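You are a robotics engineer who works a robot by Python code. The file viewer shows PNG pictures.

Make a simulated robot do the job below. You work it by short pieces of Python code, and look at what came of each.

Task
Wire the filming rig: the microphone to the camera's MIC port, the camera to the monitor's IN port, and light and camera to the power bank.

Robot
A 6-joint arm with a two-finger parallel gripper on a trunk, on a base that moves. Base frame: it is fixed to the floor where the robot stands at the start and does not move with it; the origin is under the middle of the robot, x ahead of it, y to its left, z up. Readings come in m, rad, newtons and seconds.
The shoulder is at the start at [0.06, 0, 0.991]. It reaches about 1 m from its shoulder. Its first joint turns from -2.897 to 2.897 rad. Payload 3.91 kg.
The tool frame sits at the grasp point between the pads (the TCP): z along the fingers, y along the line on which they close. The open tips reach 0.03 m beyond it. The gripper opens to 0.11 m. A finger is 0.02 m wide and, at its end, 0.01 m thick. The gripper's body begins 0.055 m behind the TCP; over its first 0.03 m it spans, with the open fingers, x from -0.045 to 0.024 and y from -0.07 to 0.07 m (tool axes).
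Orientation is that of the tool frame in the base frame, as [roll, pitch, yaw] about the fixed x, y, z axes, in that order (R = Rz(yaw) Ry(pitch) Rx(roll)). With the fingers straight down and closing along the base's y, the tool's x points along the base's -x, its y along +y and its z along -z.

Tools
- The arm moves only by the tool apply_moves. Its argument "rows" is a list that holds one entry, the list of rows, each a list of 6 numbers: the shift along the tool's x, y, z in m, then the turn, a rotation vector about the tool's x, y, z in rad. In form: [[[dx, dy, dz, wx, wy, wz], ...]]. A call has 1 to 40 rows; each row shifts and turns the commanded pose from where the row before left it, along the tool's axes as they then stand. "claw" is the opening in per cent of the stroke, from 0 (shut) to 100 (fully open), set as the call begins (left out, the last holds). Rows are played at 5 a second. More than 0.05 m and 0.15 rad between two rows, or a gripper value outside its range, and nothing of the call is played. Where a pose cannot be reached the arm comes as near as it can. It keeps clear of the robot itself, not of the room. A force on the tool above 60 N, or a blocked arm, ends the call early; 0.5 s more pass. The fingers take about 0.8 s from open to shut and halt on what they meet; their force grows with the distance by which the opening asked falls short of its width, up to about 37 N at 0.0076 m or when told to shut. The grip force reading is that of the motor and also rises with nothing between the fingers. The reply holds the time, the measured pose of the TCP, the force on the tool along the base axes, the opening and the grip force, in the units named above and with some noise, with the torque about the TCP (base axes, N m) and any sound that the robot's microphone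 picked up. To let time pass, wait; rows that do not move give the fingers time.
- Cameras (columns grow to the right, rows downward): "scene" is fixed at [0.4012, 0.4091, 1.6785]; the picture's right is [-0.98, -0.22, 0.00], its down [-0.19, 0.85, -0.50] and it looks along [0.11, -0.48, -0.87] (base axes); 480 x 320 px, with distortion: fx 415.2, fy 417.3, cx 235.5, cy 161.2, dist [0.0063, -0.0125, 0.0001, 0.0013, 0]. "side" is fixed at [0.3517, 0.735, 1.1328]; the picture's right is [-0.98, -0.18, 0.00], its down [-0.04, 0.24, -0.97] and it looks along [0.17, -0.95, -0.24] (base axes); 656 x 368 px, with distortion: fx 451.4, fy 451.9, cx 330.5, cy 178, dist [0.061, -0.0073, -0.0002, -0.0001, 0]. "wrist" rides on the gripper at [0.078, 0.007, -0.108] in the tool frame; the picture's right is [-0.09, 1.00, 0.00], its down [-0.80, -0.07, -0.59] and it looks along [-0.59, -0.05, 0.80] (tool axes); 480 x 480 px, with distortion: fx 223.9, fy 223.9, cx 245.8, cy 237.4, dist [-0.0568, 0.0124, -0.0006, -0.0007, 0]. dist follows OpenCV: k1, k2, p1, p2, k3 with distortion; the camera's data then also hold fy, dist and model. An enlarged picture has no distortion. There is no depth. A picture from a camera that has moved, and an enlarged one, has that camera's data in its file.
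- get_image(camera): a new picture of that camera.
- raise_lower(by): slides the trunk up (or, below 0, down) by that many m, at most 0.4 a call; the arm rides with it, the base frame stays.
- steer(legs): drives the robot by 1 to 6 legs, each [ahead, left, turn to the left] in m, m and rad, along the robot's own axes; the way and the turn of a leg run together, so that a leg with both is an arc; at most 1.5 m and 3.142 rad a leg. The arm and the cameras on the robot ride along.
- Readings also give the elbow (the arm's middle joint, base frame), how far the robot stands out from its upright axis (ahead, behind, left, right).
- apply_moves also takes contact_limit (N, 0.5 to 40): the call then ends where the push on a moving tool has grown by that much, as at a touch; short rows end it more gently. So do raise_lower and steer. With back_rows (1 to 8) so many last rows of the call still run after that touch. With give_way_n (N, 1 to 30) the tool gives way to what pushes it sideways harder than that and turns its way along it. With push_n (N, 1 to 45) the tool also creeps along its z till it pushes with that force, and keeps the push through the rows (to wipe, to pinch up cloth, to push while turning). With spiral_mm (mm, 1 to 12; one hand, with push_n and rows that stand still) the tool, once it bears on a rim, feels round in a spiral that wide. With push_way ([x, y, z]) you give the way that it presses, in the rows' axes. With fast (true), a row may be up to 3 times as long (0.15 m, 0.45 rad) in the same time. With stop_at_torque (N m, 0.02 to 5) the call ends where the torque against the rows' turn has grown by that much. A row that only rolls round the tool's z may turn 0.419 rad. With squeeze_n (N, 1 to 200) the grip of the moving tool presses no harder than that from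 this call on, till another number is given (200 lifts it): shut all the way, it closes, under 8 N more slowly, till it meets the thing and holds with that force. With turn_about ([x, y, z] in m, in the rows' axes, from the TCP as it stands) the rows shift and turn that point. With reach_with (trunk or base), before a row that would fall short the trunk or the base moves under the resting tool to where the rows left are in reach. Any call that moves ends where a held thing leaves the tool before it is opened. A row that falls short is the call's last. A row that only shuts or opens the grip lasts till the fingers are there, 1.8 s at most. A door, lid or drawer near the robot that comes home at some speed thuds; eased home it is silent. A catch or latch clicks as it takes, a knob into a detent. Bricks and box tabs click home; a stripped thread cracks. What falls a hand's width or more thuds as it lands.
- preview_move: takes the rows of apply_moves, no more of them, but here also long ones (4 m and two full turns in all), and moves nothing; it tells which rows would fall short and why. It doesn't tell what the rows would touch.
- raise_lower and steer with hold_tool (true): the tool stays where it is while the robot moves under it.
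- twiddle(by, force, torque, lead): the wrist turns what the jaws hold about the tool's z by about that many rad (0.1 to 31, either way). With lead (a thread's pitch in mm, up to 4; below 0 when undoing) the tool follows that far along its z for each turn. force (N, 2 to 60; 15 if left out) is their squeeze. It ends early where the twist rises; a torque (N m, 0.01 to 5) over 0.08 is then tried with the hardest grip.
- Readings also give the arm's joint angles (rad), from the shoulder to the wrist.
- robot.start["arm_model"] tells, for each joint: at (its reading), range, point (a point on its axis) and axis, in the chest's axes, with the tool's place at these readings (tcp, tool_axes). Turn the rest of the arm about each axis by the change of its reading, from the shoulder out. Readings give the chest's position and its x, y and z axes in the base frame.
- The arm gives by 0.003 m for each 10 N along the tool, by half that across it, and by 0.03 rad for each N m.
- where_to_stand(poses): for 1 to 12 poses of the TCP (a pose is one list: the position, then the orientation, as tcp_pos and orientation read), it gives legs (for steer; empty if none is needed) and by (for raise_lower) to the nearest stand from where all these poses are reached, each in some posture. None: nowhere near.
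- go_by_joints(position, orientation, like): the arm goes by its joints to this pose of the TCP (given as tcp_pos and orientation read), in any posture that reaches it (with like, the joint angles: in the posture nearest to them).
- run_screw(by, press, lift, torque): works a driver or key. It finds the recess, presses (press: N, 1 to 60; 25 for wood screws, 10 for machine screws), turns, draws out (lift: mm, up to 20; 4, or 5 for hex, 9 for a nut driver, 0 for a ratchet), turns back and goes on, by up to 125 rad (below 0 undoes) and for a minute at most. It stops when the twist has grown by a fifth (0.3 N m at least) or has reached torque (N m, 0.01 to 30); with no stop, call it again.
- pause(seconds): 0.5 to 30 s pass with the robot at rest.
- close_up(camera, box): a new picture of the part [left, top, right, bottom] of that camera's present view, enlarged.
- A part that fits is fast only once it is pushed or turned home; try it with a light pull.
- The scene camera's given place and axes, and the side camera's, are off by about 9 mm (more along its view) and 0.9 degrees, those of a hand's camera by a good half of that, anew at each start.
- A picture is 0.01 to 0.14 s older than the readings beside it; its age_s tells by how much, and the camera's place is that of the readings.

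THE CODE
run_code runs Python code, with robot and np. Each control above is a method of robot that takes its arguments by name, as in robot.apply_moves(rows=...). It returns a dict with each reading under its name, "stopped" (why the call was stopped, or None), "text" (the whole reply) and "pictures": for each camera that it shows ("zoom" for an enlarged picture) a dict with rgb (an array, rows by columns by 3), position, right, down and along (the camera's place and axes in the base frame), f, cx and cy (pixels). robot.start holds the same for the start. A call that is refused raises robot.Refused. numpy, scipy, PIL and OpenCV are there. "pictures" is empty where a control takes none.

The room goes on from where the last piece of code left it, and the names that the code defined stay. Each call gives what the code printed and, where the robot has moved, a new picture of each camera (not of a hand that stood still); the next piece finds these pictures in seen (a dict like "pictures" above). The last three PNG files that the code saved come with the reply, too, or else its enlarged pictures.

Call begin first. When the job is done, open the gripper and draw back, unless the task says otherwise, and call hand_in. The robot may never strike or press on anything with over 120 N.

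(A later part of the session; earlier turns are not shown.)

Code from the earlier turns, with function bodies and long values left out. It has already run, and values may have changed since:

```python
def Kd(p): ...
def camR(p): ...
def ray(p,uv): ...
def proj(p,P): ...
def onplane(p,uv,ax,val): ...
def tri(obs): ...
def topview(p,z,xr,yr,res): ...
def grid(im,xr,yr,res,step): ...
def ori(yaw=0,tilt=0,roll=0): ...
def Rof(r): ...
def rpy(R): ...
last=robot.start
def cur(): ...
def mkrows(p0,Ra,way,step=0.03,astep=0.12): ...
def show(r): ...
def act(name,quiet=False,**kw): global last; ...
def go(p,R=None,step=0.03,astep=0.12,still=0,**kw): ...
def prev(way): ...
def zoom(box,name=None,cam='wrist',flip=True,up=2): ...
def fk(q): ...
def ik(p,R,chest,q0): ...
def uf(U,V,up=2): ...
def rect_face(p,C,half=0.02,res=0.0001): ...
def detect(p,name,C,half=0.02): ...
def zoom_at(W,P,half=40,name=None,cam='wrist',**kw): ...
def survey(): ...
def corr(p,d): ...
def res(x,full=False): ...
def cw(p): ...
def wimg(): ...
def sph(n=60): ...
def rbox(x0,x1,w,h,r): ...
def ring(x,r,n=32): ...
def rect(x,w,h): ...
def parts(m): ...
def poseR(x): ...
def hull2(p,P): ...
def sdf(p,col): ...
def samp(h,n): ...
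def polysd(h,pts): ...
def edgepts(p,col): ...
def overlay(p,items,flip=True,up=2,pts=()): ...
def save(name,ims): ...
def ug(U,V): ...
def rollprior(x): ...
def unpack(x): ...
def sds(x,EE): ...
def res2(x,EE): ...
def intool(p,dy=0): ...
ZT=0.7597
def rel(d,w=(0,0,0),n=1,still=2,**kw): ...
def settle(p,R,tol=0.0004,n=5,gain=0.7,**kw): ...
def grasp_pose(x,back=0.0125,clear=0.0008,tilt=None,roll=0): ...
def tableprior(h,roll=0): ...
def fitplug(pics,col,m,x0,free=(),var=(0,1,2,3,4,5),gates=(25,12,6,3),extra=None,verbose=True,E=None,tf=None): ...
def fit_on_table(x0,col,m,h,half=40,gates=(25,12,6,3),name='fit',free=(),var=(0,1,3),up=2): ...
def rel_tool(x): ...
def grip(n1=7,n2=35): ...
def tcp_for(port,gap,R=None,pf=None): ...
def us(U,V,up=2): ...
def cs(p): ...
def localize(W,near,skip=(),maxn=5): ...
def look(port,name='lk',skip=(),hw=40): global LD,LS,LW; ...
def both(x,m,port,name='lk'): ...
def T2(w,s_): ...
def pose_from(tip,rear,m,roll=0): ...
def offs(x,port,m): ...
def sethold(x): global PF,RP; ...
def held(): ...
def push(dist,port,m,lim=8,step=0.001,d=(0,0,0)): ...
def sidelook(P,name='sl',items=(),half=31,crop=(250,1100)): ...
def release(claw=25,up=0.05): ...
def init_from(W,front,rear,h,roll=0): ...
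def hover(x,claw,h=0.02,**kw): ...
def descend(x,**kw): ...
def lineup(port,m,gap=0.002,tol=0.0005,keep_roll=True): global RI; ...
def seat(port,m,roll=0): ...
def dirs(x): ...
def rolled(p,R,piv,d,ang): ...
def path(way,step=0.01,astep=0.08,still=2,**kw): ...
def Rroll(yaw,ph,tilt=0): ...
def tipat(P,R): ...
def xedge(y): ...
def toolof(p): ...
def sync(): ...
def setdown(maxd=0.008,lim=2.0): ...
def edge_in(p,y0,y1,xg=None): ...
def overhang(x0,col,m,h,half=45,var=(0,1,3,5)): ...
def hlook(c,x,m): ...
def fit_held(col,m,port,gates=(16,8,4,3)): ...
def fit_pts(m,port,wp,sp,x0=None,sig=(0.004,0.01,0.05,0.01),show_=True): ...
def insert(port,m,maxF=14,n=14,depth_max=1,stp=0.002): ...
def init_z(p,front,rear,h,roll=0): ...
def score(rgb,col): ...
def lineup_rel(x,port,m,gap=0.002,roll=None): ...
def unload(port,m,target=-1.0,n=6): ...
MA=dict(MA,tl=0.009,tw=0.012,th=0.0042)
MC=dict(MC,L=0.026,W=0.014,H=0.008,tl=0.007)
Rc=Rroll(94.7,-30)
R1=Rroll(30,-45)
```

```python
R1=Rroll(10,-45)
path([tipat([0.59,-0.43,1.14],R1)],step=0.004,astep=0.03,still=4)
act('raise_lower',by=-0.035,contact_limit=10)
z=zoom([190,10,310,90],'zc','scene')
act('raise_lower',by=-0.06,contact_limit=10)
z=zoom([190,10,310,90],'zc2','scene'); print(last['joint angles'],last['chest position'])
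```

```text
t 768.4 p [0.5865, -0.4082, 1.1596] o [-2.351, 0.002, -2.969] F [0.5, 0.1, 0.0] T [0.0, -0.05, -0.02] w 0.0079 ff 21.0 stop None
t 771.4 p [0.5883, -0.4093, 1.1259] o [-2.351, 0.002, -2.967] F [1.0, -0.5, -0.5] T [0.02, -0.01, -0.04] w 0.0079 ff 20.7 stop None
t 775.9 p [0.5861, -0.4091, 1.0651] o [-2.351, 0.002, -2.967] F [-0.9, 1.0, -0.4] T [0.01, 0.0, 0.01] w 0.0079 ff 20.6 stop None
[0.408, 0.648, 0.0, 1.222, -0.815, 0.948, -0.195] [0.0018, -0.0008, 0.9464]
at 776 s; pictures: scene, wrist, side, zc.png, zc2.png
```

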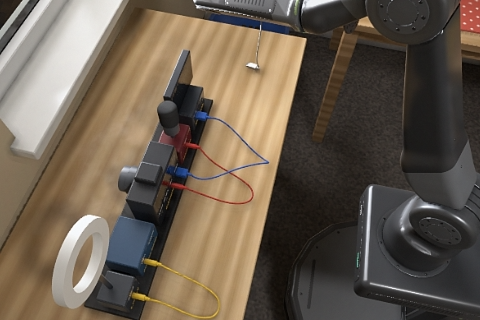

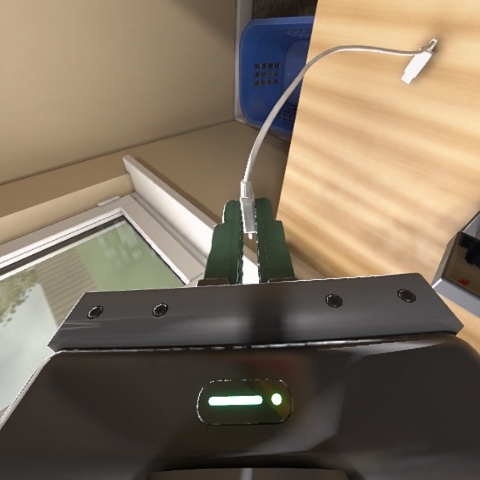

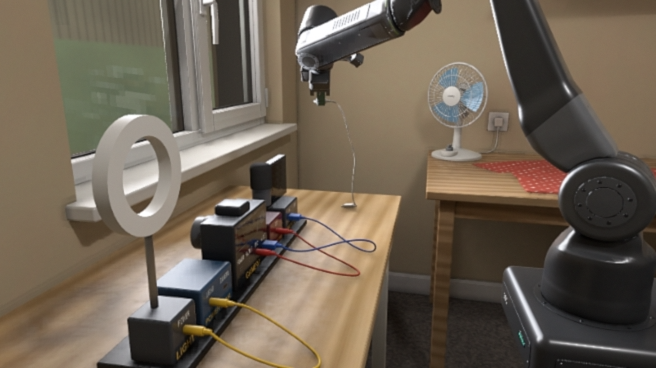

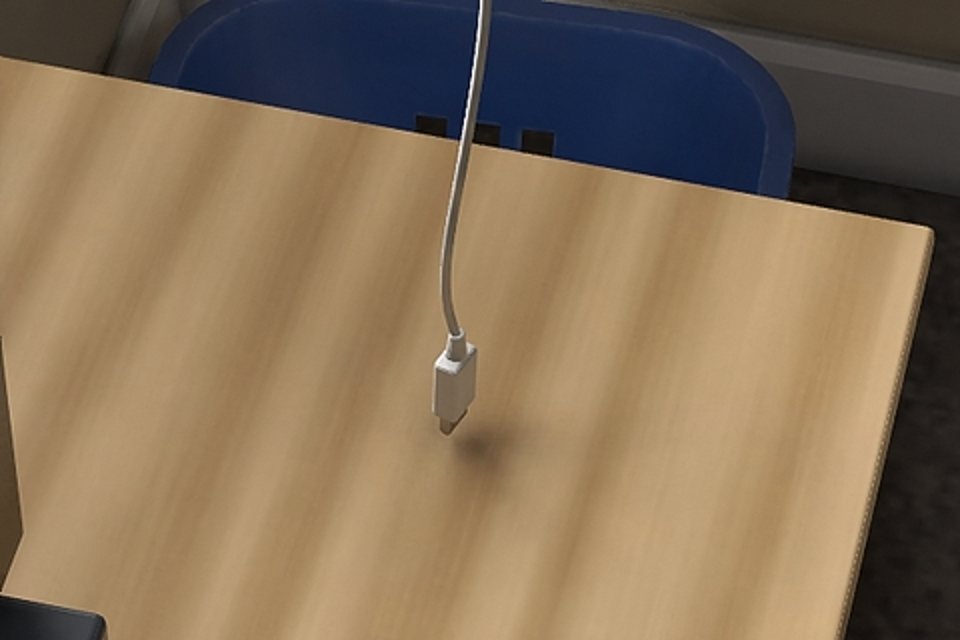

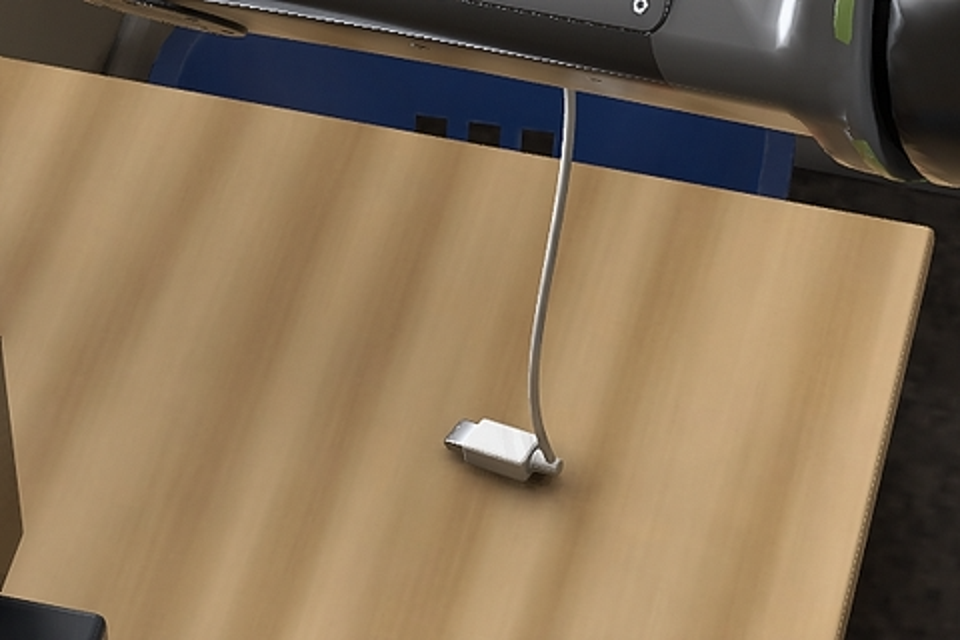

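```python
act('raise_lower',by=-0.10,contact_limit=10)
z=zoom([190,10,310,90],'zc','scene')
path([tipat([0.56,-0.41,0.87],R1)],step=0.005,still=3)
W=wimg(); print(onplane(cw(W),(415,68),2,ZT+0.005))
z=zoom([300,0,480,180],'zw')
z=zoom([290,150,420,230],'zs','side')
```

```text
t 782.6 p [0.5852, -0.4075, 0.9654] o [-2.351, 0.002, -2.967] F [0.4, -0.3, -0.5] T [0.01, 0.03, 0.01] w 0.0079 ff 20.9 stop None
t 786.7 p [0.5575, -0.3897, 0.8904] o [-2.361, 0.001, -2.969] F [0.3, -0.6, -1.1] T [0.02, 0.0, -0.01] w 0.0079 ff 21.1 stop None
[ 0.4798 -0.3715  0.7647]
at 787 s; pictures: scene, wrist, side, zc.png, zw.png, zs.png
```

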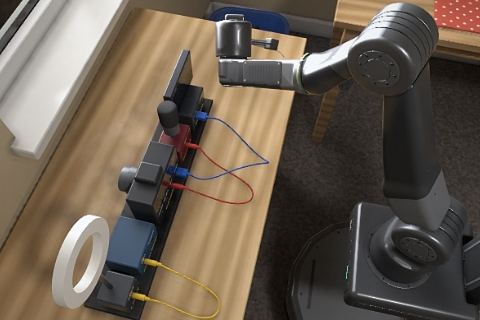

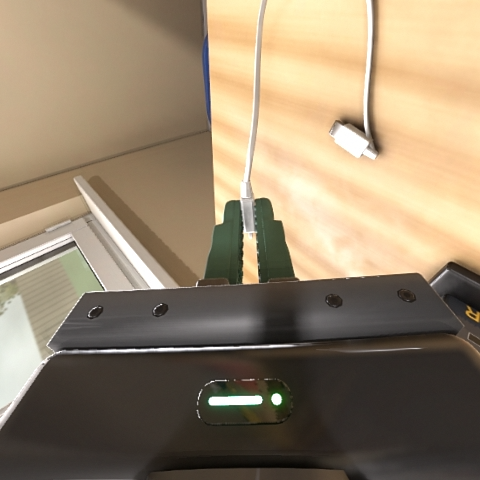

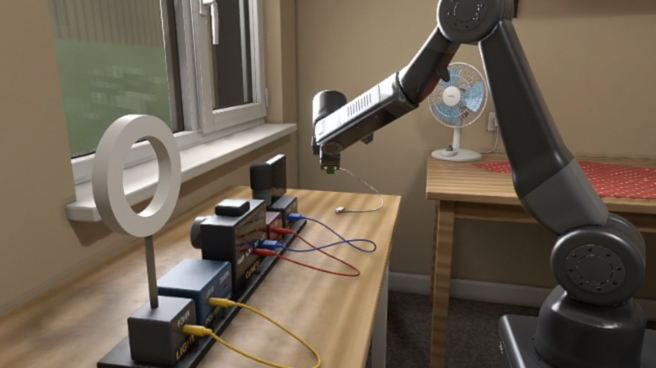

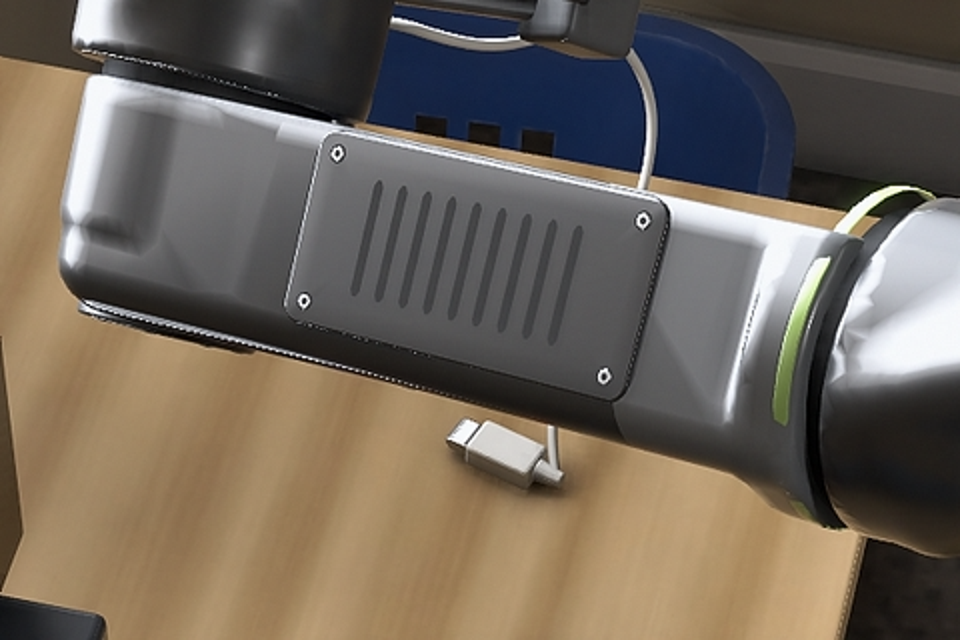

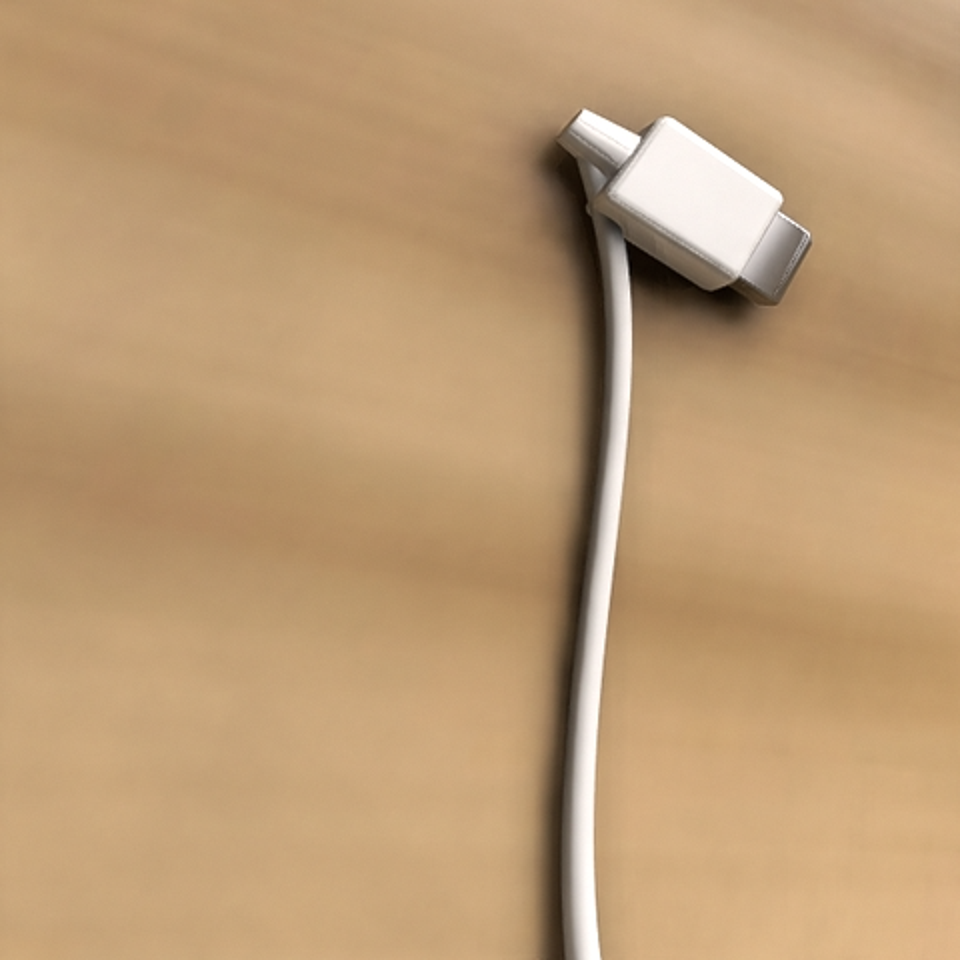

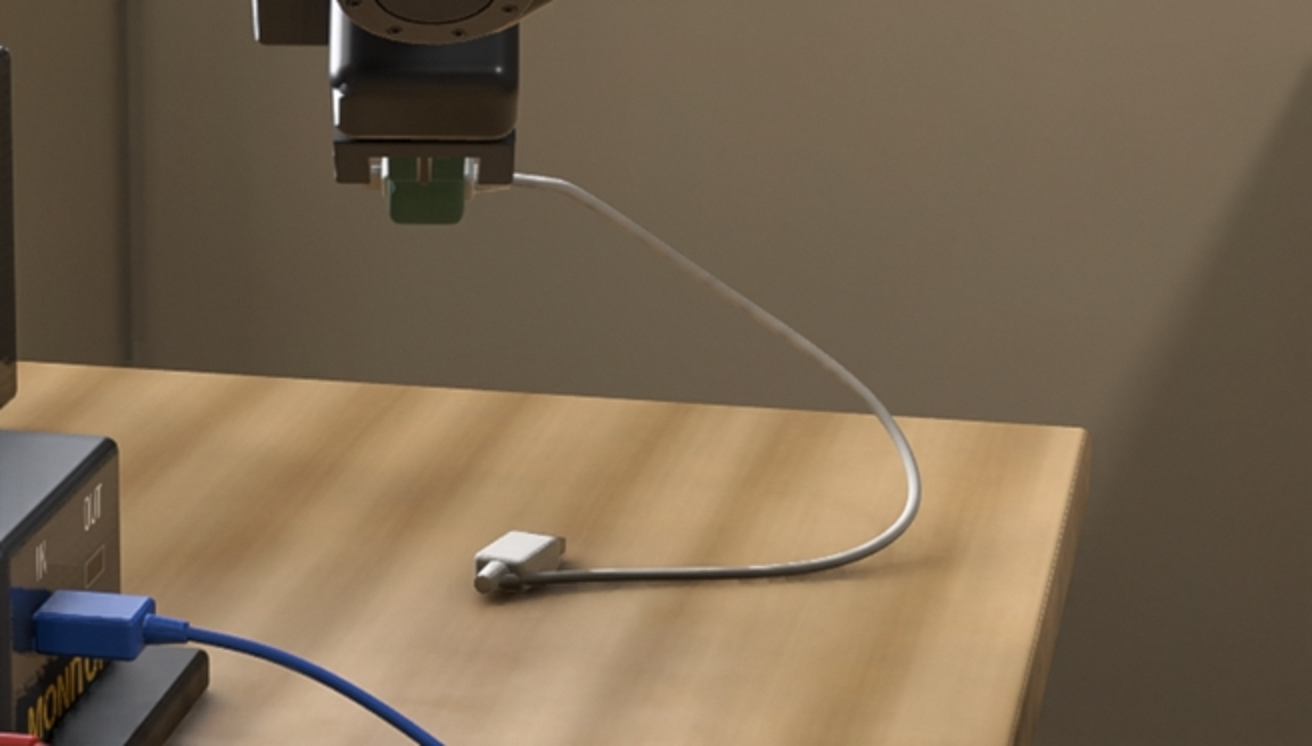

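```python
W=wimg(); an=onplane(cw(W),(376,156),2,ZT+0.005); print('anchor',an,'tip',onplane(cw(W),(331,127),2,ZT+0.005))
path([tipat([0.565,-0.455,0.82],Rroll(0,-20)),tipat([0.565,-0.47,0.785],Rroll(0,0))],step=0.005,astep=0.04,still=3)
z=zoom([290,160,420,230],'zs','side')
z=zoom([200,0,320,80],'zc','scene')
```

```text
anchor [ 0.5379 -0.3725  0.7647] tip [ 0.527  -0.4163  0.7647]
t 792.0 p [0.5639, -0.47, 0.8169] o [-3.136, 0.006, -3.14] F [0.1, -0.7, 0.3] T [0.01, -0.03, -0.01] w 0.0079 ff 20.7 stop None
at 792 s; pictures: scene, wrist, side, zs.png, zc.png
```

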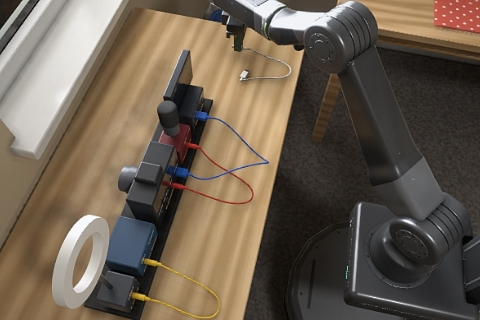

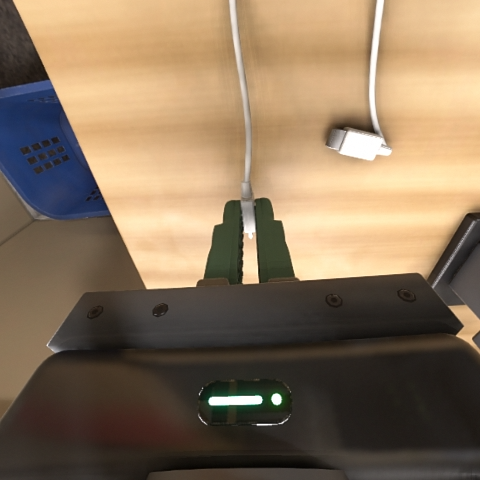

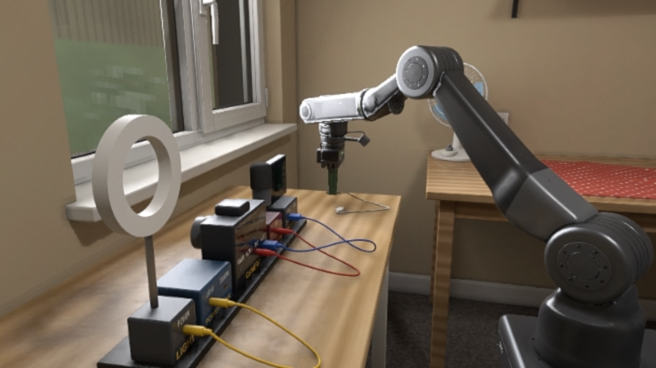

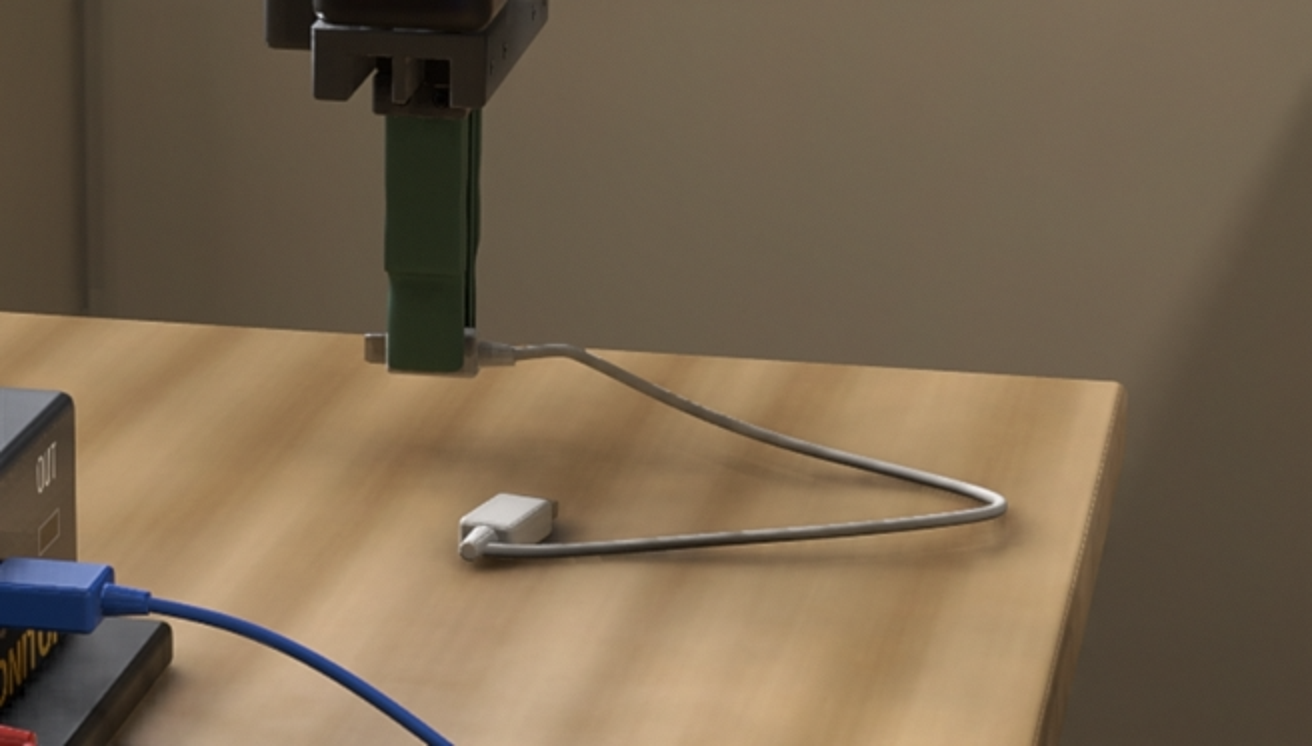

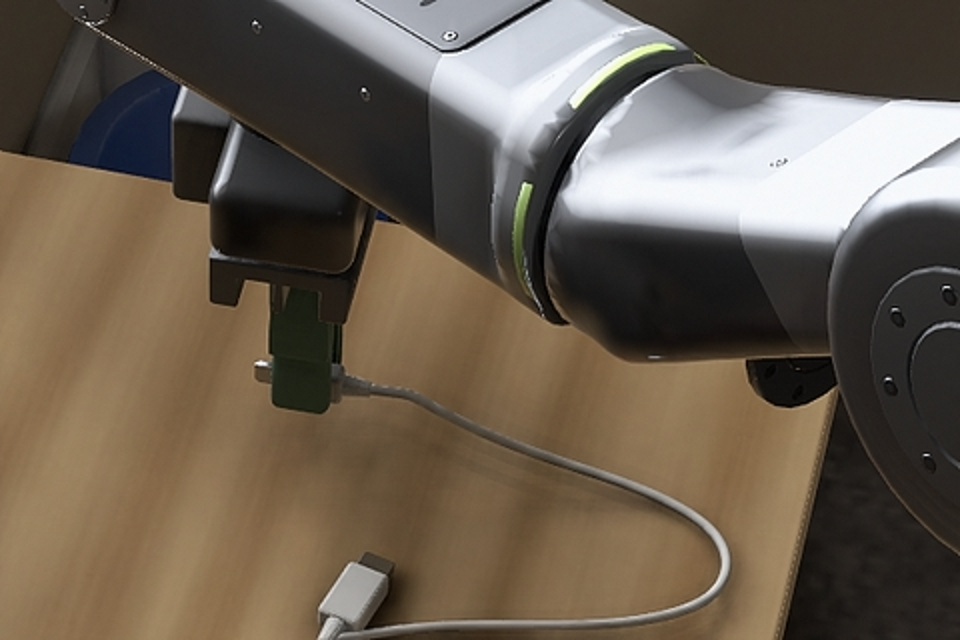

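```python
Ru=ori(0,0)
path([tipat([0.575,-0.45,0.775],Ru),tipat([0.575,-0.45,ZT+0.007],Ru)],step=0.004,still=2,contact_limit=4)
setdown()
rel([0,0,0.0005],still=1,quiet=True)
act('apply_moves',rows=[[[0.]*6]*4],claw=22)
p0,Ra=cur(); xc=np.r_[p0[0]+0.0135,p0[1],ZT+0.007,0,0,np.pi/2]
W=wimg(); p=cw(zoom_at(cw(W),xc[:3]-[0.012,0,0],45)); save('fit',[overlay(p,[(xc,MC)])])
sidelook(xc[:3],'sl',half=31)
```

```text
t 794.7 p [0.5775, -0.4493, 0.7962] o [3.138, -0.003, -3.139] F [-0.6, 0.4, -0.7] T [-0.02, -0.01, 0.02] w 0.0079 ff 20.9 stop None
setdown stopped in row 3: th [0.5769, -0.4487, 0.7948] [0.14, 0.09, 0.33]
t 798.2 p [0.5776, -0.4497, 0.7952] o [3.136, -0.005, -3.139] F [0.0, 0.1, 0.0] T [-0.01, 0.0, 0.0] w 0.0238 ff 0.1 stop None
at 799 s; pictures: scene, wrist, side, fit.png, sl.png
```

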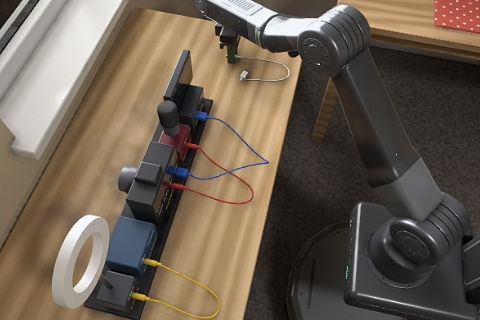

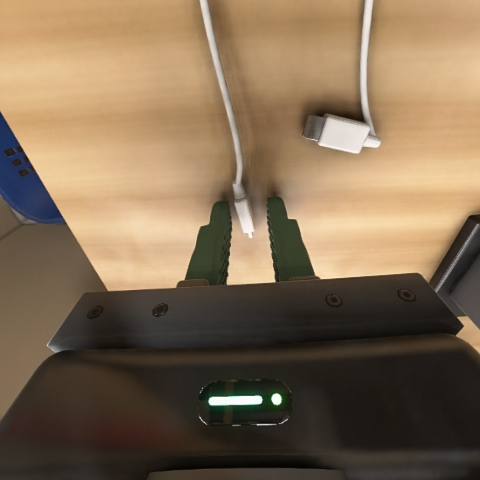

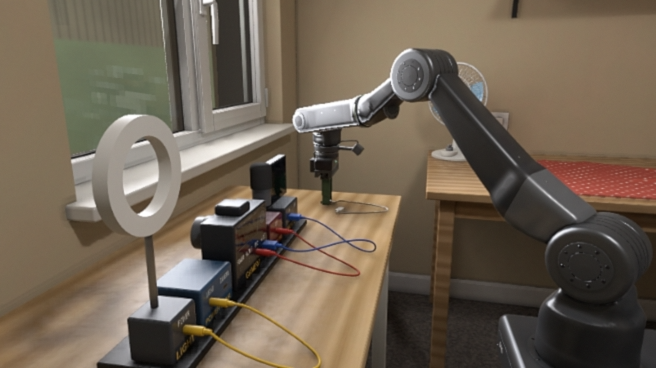

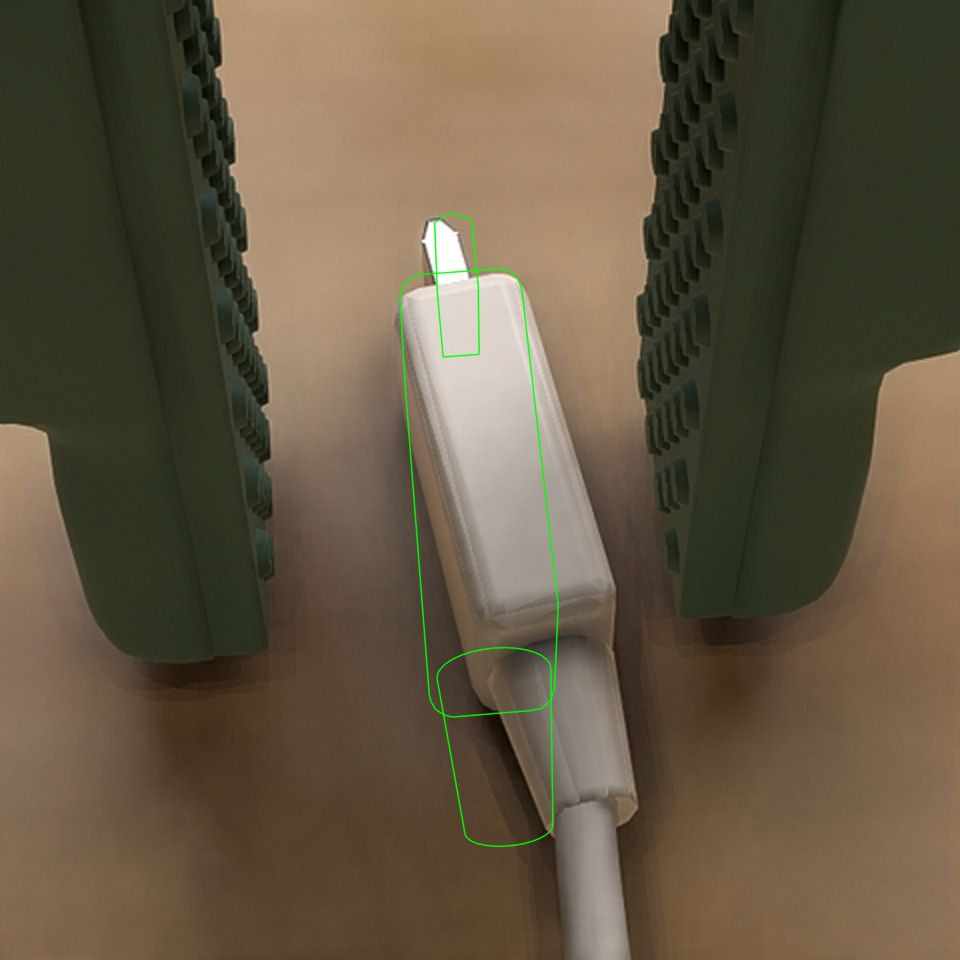

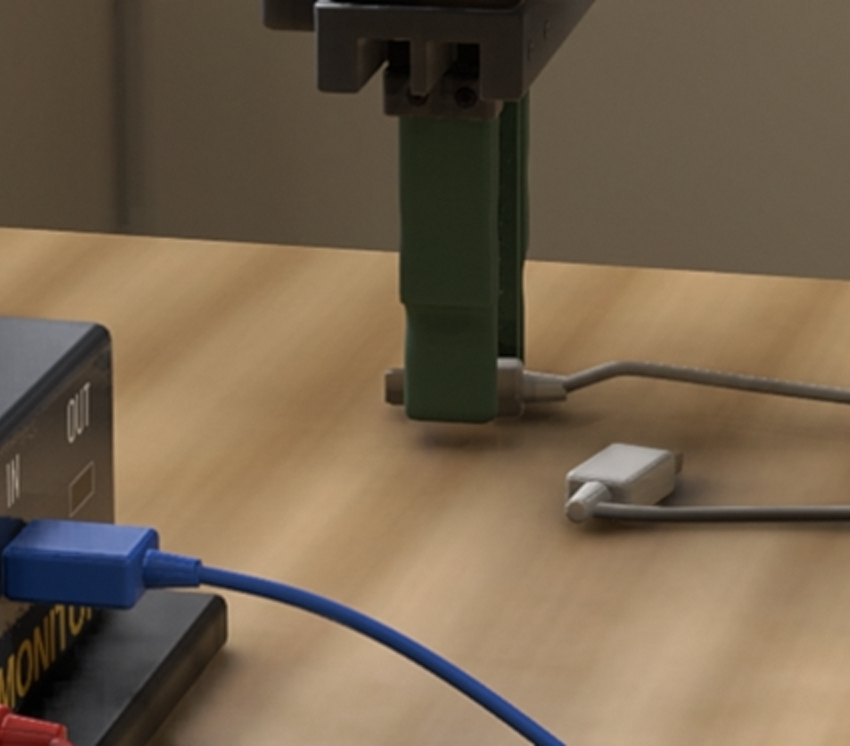

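```python
R9=ori(9,0); d=np.array([np.cos(np.radians(9)),np.sin(np.radians(9)),0]); l=np.array([-d[1],d[0],0])
c=np.array([0.5775,-0.4515,ZT+0.0105])
path([tipat(c,R9)],step=0.003,astep=0.05,still=2,claw=30)
path([tipat(c-0.011*l,R9)],step=0.004,still=0,quiet=True)
path([tipat(c-0.024*l,R9)],step=0.001,still=3,contact_limit=4)
W=wimg(); p=cw(zoom_at(cw(W),c-0.008*l,50)); save('fit',[overlay(p,[])])
sidelook(c,'sl',half=31)
```

```text
t 800.6 p [0.5768, -0.451, 0.8005] o [-3.14, 0.0, -2.986] F [-0.2, -0.3, -0.6] T [0.0, 0.02, 0.02] w 0.033 ff 0.0 stop None
t 804.9 p [0.5809, -0.4737, 0.8] o [-3.14, 0.0, -2.986] F [-0.5, 0.1, 0.3] T [0.03, 0.01, 0.01] w 0.033 ff 0.0 stop None
at 805 s; pictures: scene, wrist, side, fit.png, sl.png
```

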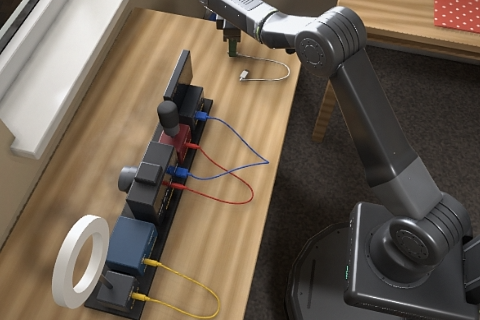

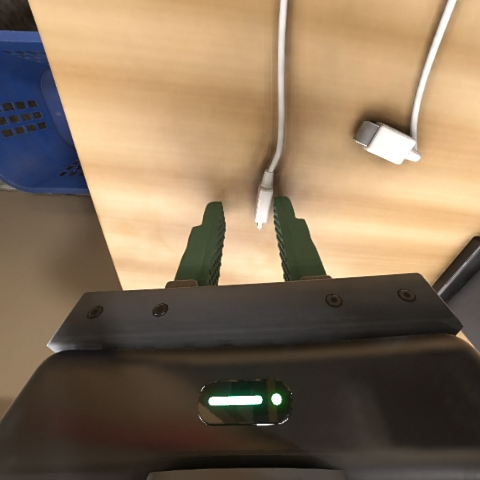

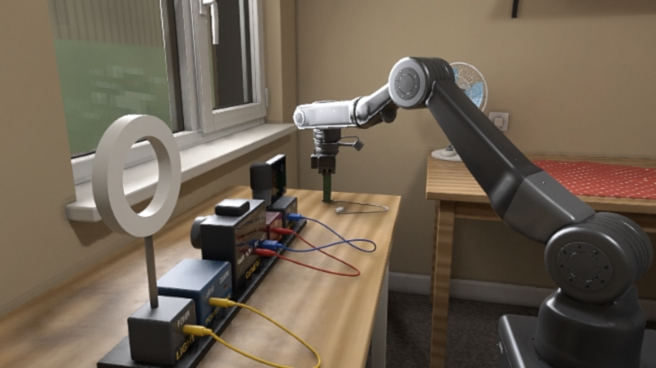

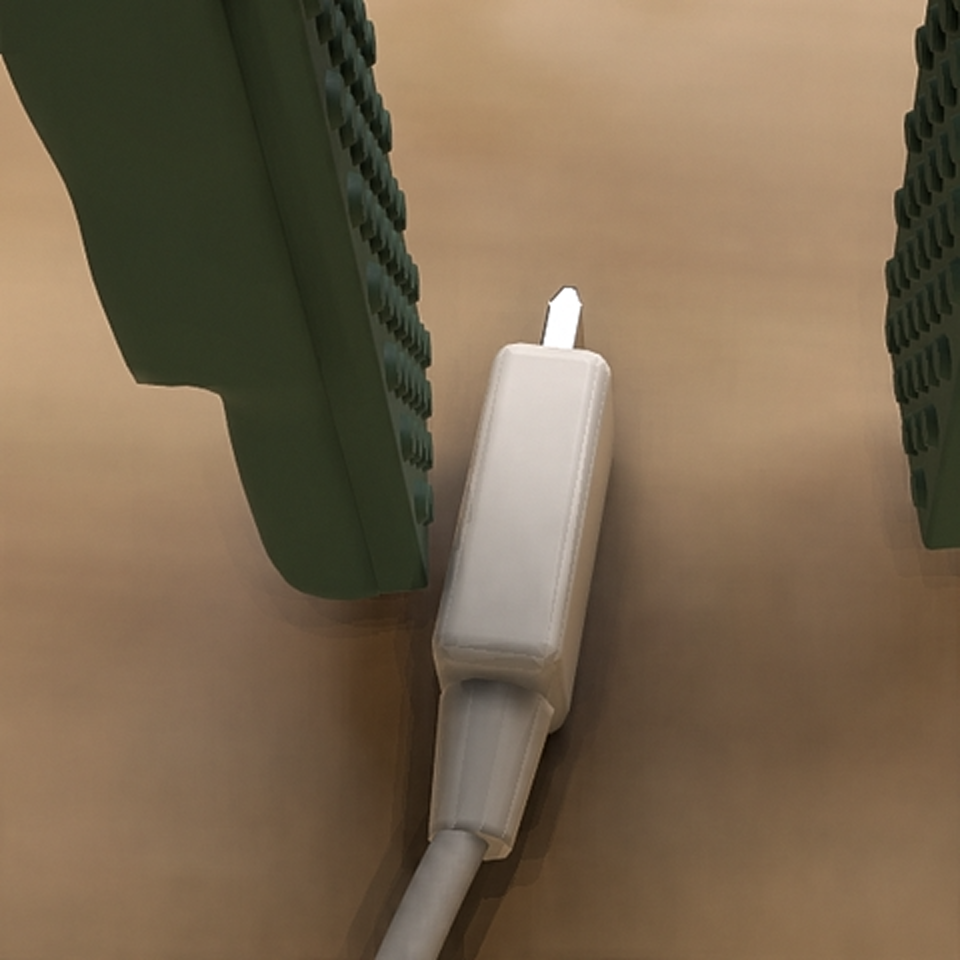

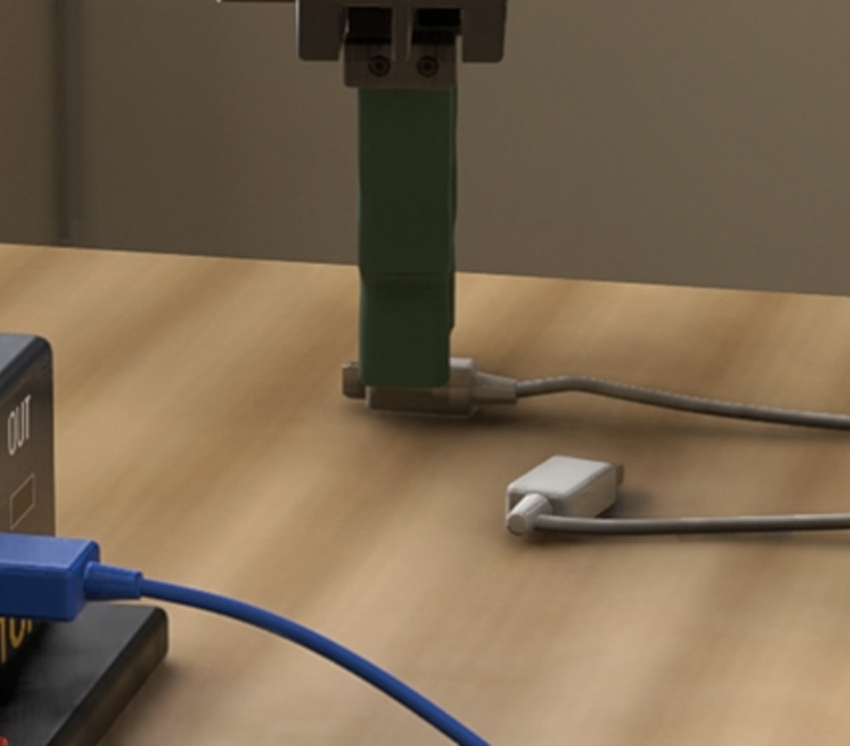

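```python
W=wimg(); xa=init_from(W,(378,137),(410,148),0.0045); print(xa[:3],np.degrees(xa[3]))
p=cw(zoom_at(cw(W),xa[:3]-0.012*poseR(xa)[:,0],50))
xa,ma=fitplug([p],'white',MA,xa,var=(0,1,3),gates=(25,12,6,3)); save('fit0',[overlay(p,[(xa,ma)])])
rel([0,-0.003,0.06],n=6,still=0,quiet=True)
pg,Rg=grasp_pose(xa,back=0.0135,tilt=25)
prev([(pg+[0,0,0.08],Rg),(pg,Rg)])
path([(pg+[0,0,0.08],Rg)],step=0.02,astep=0.1,claw=25)
go(pg+[0,0,0.02],Rg,step=0.01,still=3,contact_limit=5)
xa,ma,p=fit_on_table(xa,'white',MA,0.0045,free=('L','W'))
```

```text
[ 0.5284 -0.3997  0.7642] -100.88540033498263
pos [ 0.5285 -0.4008  0.7642] ypr [-105.8    0.     0. ] n [179] med 0.53 {}
every row is in reach
t 811.4 p [0.5361, -0.376, 0.8721] o [3.137, 0.433, 1.299] F [-0.2, 0.4, -0.4] T [0.01, 0.03, 0.02] w 0.027 ff 0.0 stop None
t 814.6 p [0.5352, -0.3755, 0.8121] o [-3.136, 0.437, 1.295] F [0.2, -0.6, 0.3] T [-0.01, 0.01, -0.01] w 0.027 ff 0.0 stop None
pos [ 0.5278 -0.4068  0.7642] ypr [-105.4    0.     0. ] n [232] med 0.3 {'L': 26.83, 'W': 15.33}
at 815 s; pictures: scene, wrist, side, fit0.png, fit.png
```

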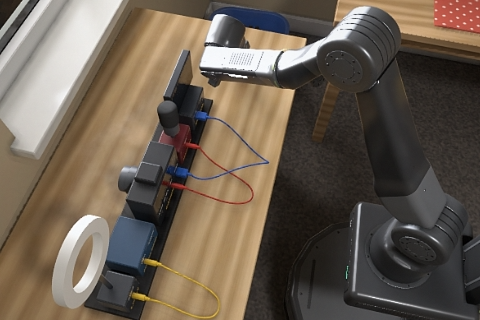

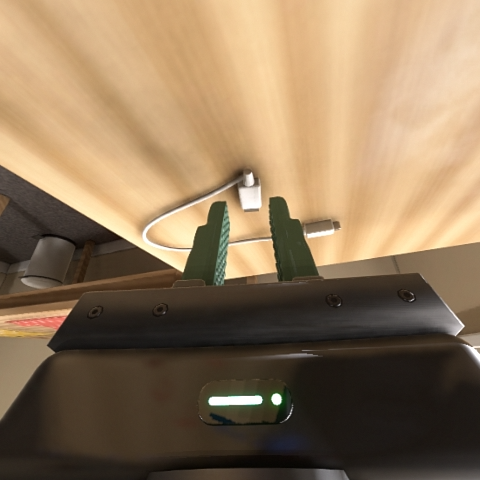

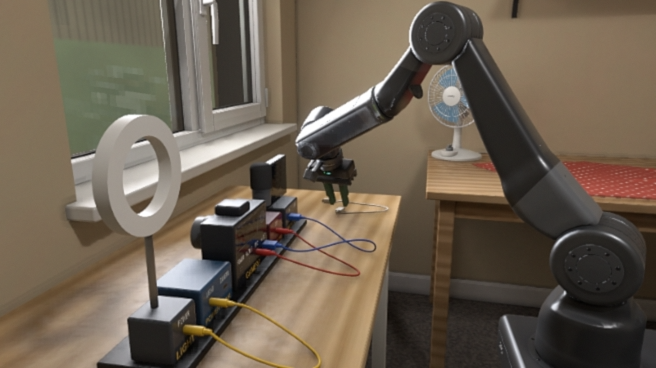

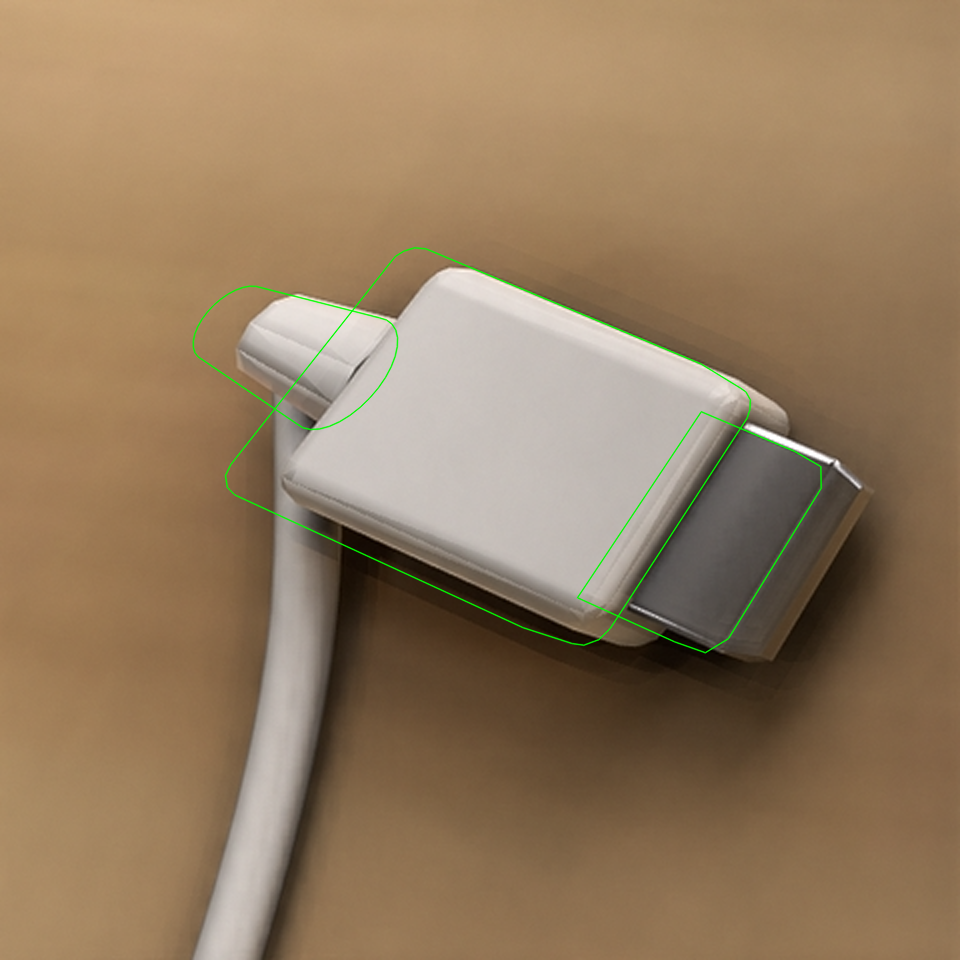

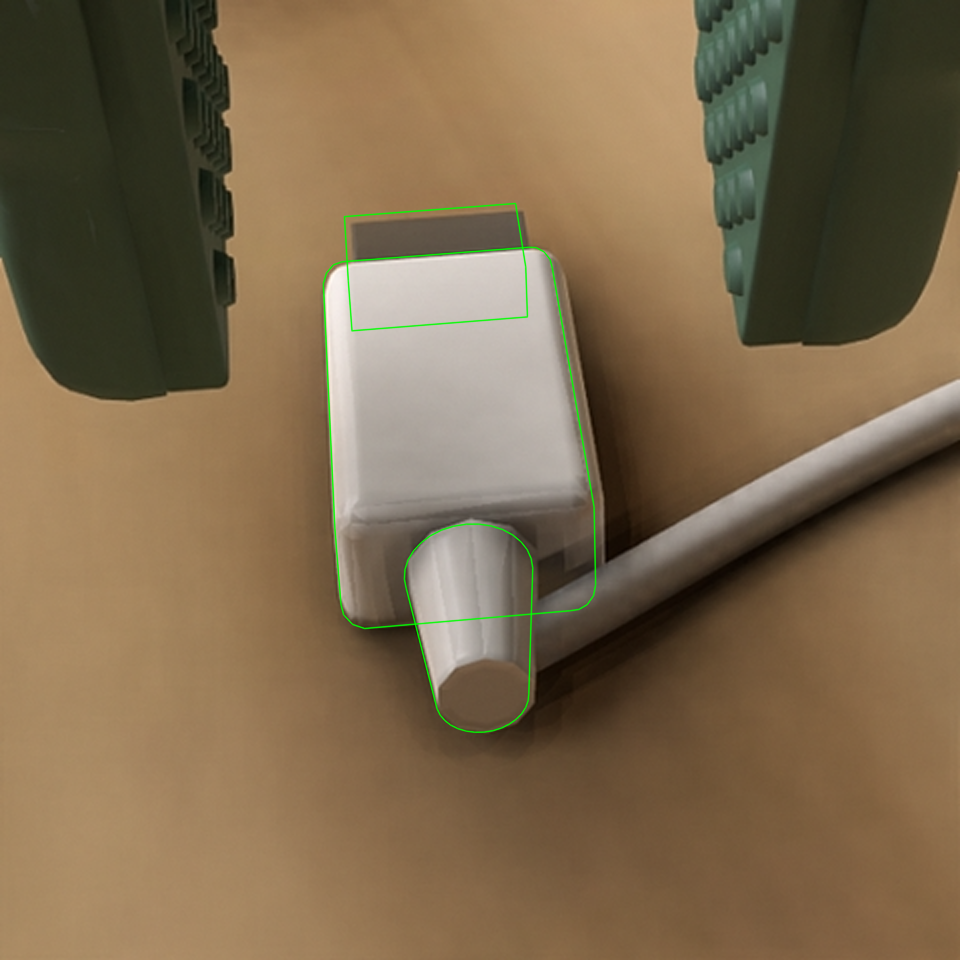

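```python
MA=dict(MA,W=0.016,tl=0.010)
W=wimg(); Ra_=poseR(xa)
for u in [(560,635),(700,530),(830,465),(950,410)]:
    P=onplane(p,uf(*u),2,ZT+0.003); print((Ra_.T@(P-xa[:3])*1000).round(1))
for u in [(225,186),(200,197),(170,211)]:
    P=onplane(cw(W),u,2,ZT+0.002); print((Ra_.T@(P-xa[:3])*1000).round(1))
z=zoom([215,45,275,85],'zc','scene')
sidelook(xa[:3],'sl',[(xa,MA)],half=20)
```

```text
[-31.   -5.   -1.5]
[-23.2 -14.4  -1.5]
[-18.3 -23.3  -1.5]
[-14.  -32.   -1.5]
[-21.9 -17.9  -2.5]
[-11.9 -39.2  -2.5]
[  2.8 -69.2  -2.5]
at 815 s; pictures: zc.png, sl.png
```

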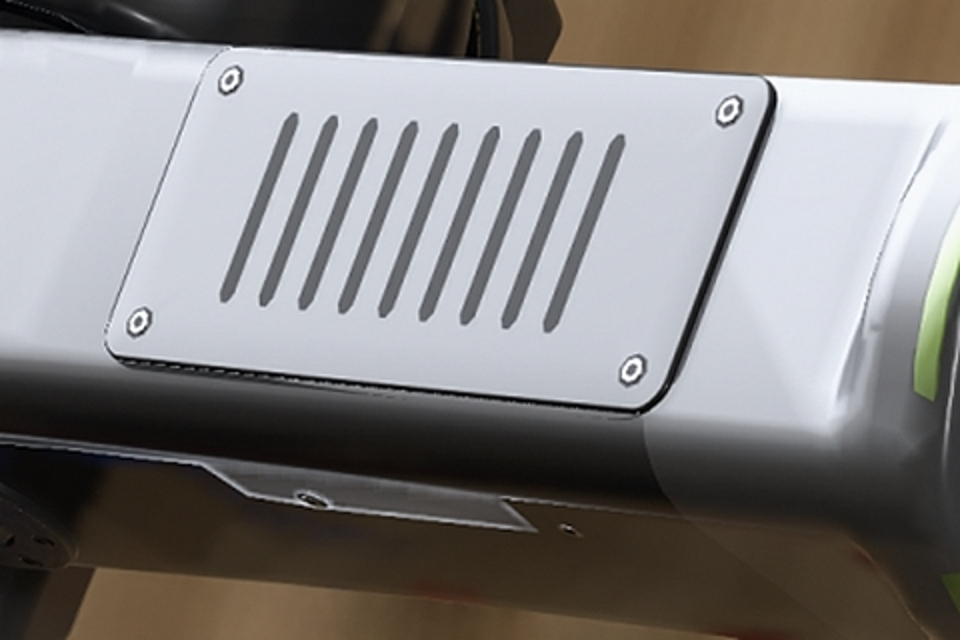

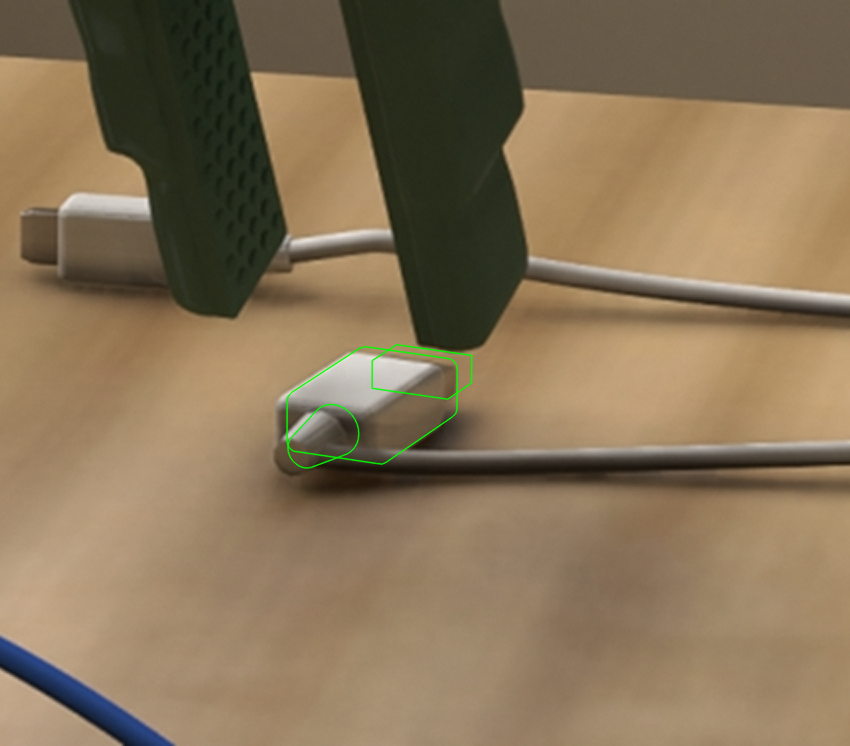

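```python
xa1=xa.copy(); xa1[:2]+=[0.0005,0.0015]
act('apply_moves',rows=[[[0.]*6]*2],claw=22,quiet=True)
pg,Rg=grasp_pose(xa1,back=0.003,tilt=25,clear=0.001)
go(pg+[0,0,0.015],Rg,step=0.005,still=1,quiet=True)
if descend(xa1,back=0.003,tilt=25,clear=0.001):
    act('apply_moves',rows=[[[0.]*6]*3],claw=0,squeeze_n=7)
    an=xa1[:3]-0.036*poseR(xa1)[:,0]
    way=[]
    for k,a in enumerate(np.linspace(0,95,8)):
        x=xa1.copy(); x[3]+=np.radians(a); x[:3]=an+0.036*poseR(x)[:,0]+np.array([-0.015,0,0])*a/95
        pg,Rg=grasp_pose(x,back=0.003,tilt=25,clear=0.001); way.append((pg+[0,0,0.005],Rg))
    path(way,step=0.006,astep=0.08,still=2,contact_limit=6)
    xa2=x
    setdown()
    release(claw=25,up=0.025)
    xa,ma,p=fit_on_table(xa2,'white',MA,0.0045)
```

```text
t 818.7 p [0.532, -0.3902, 0.7956] o [3.139, 0.439, 1.301] F [-0.3, -0.7, 0.8] T [0.04, 0.04, 0.02] w 0.0237 ff 0.0 stop None
settled 2 err mm [ 0.4 -0.3 -0.5] deg [-0.06 -0.07  0.04]
t 820.5 p [0.5328, -0.3905, 0.7916] o [3.14, 0.437, 1.302] F [-0.4, 0.0, 0.0] T [0.02, -0.03, 0.0] w 0.0237 ff 0.0 stop None
t 822.9 p [0.5325, -0.3909, 0.7912] o [-3.141, 0.437, 1.302] F [0.4, 0.4, -0.2] T [-0.01, -0.05, 0.0] w 0.0155 ff 7.9 stop None
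t 827.9 p [0.5431, -0.3732, 0.7979] o [-3.139, 0.435, 2.962] F [-0.9, -0.5, -0.2] T [0.04, 0.05, -0.02] w 0.0155 ff 7.9 stop None
setdown stopped in row 10: t [0.5441, -0.3731, 0.7904] [-0.08, 0.09, 0.16]
t 832.2 p [0.5438, -0.3732, 0.7902] o [-3.14, 0.434, 2.963] F [-0.1, -0.6, -0.2] T [0.05, 0.02, -0.02] w 0.0274 ff 0.1 stop None
t 833.5 p [0.5339, -0.3715, 0.8141] o [-3.14, 0.434, 2.961] F [0.1, 1.2, 0.2] T [0.03, -0.02, -0.01] w 0.0274 ff 0.2 stop None
pos [ 0.5607 -0.3777  0.7642] ypr [-10.4   0.    0. ] n [168] med 0.84 {}
at 834 s; pictures: scene, wrist, side, fit.png
```

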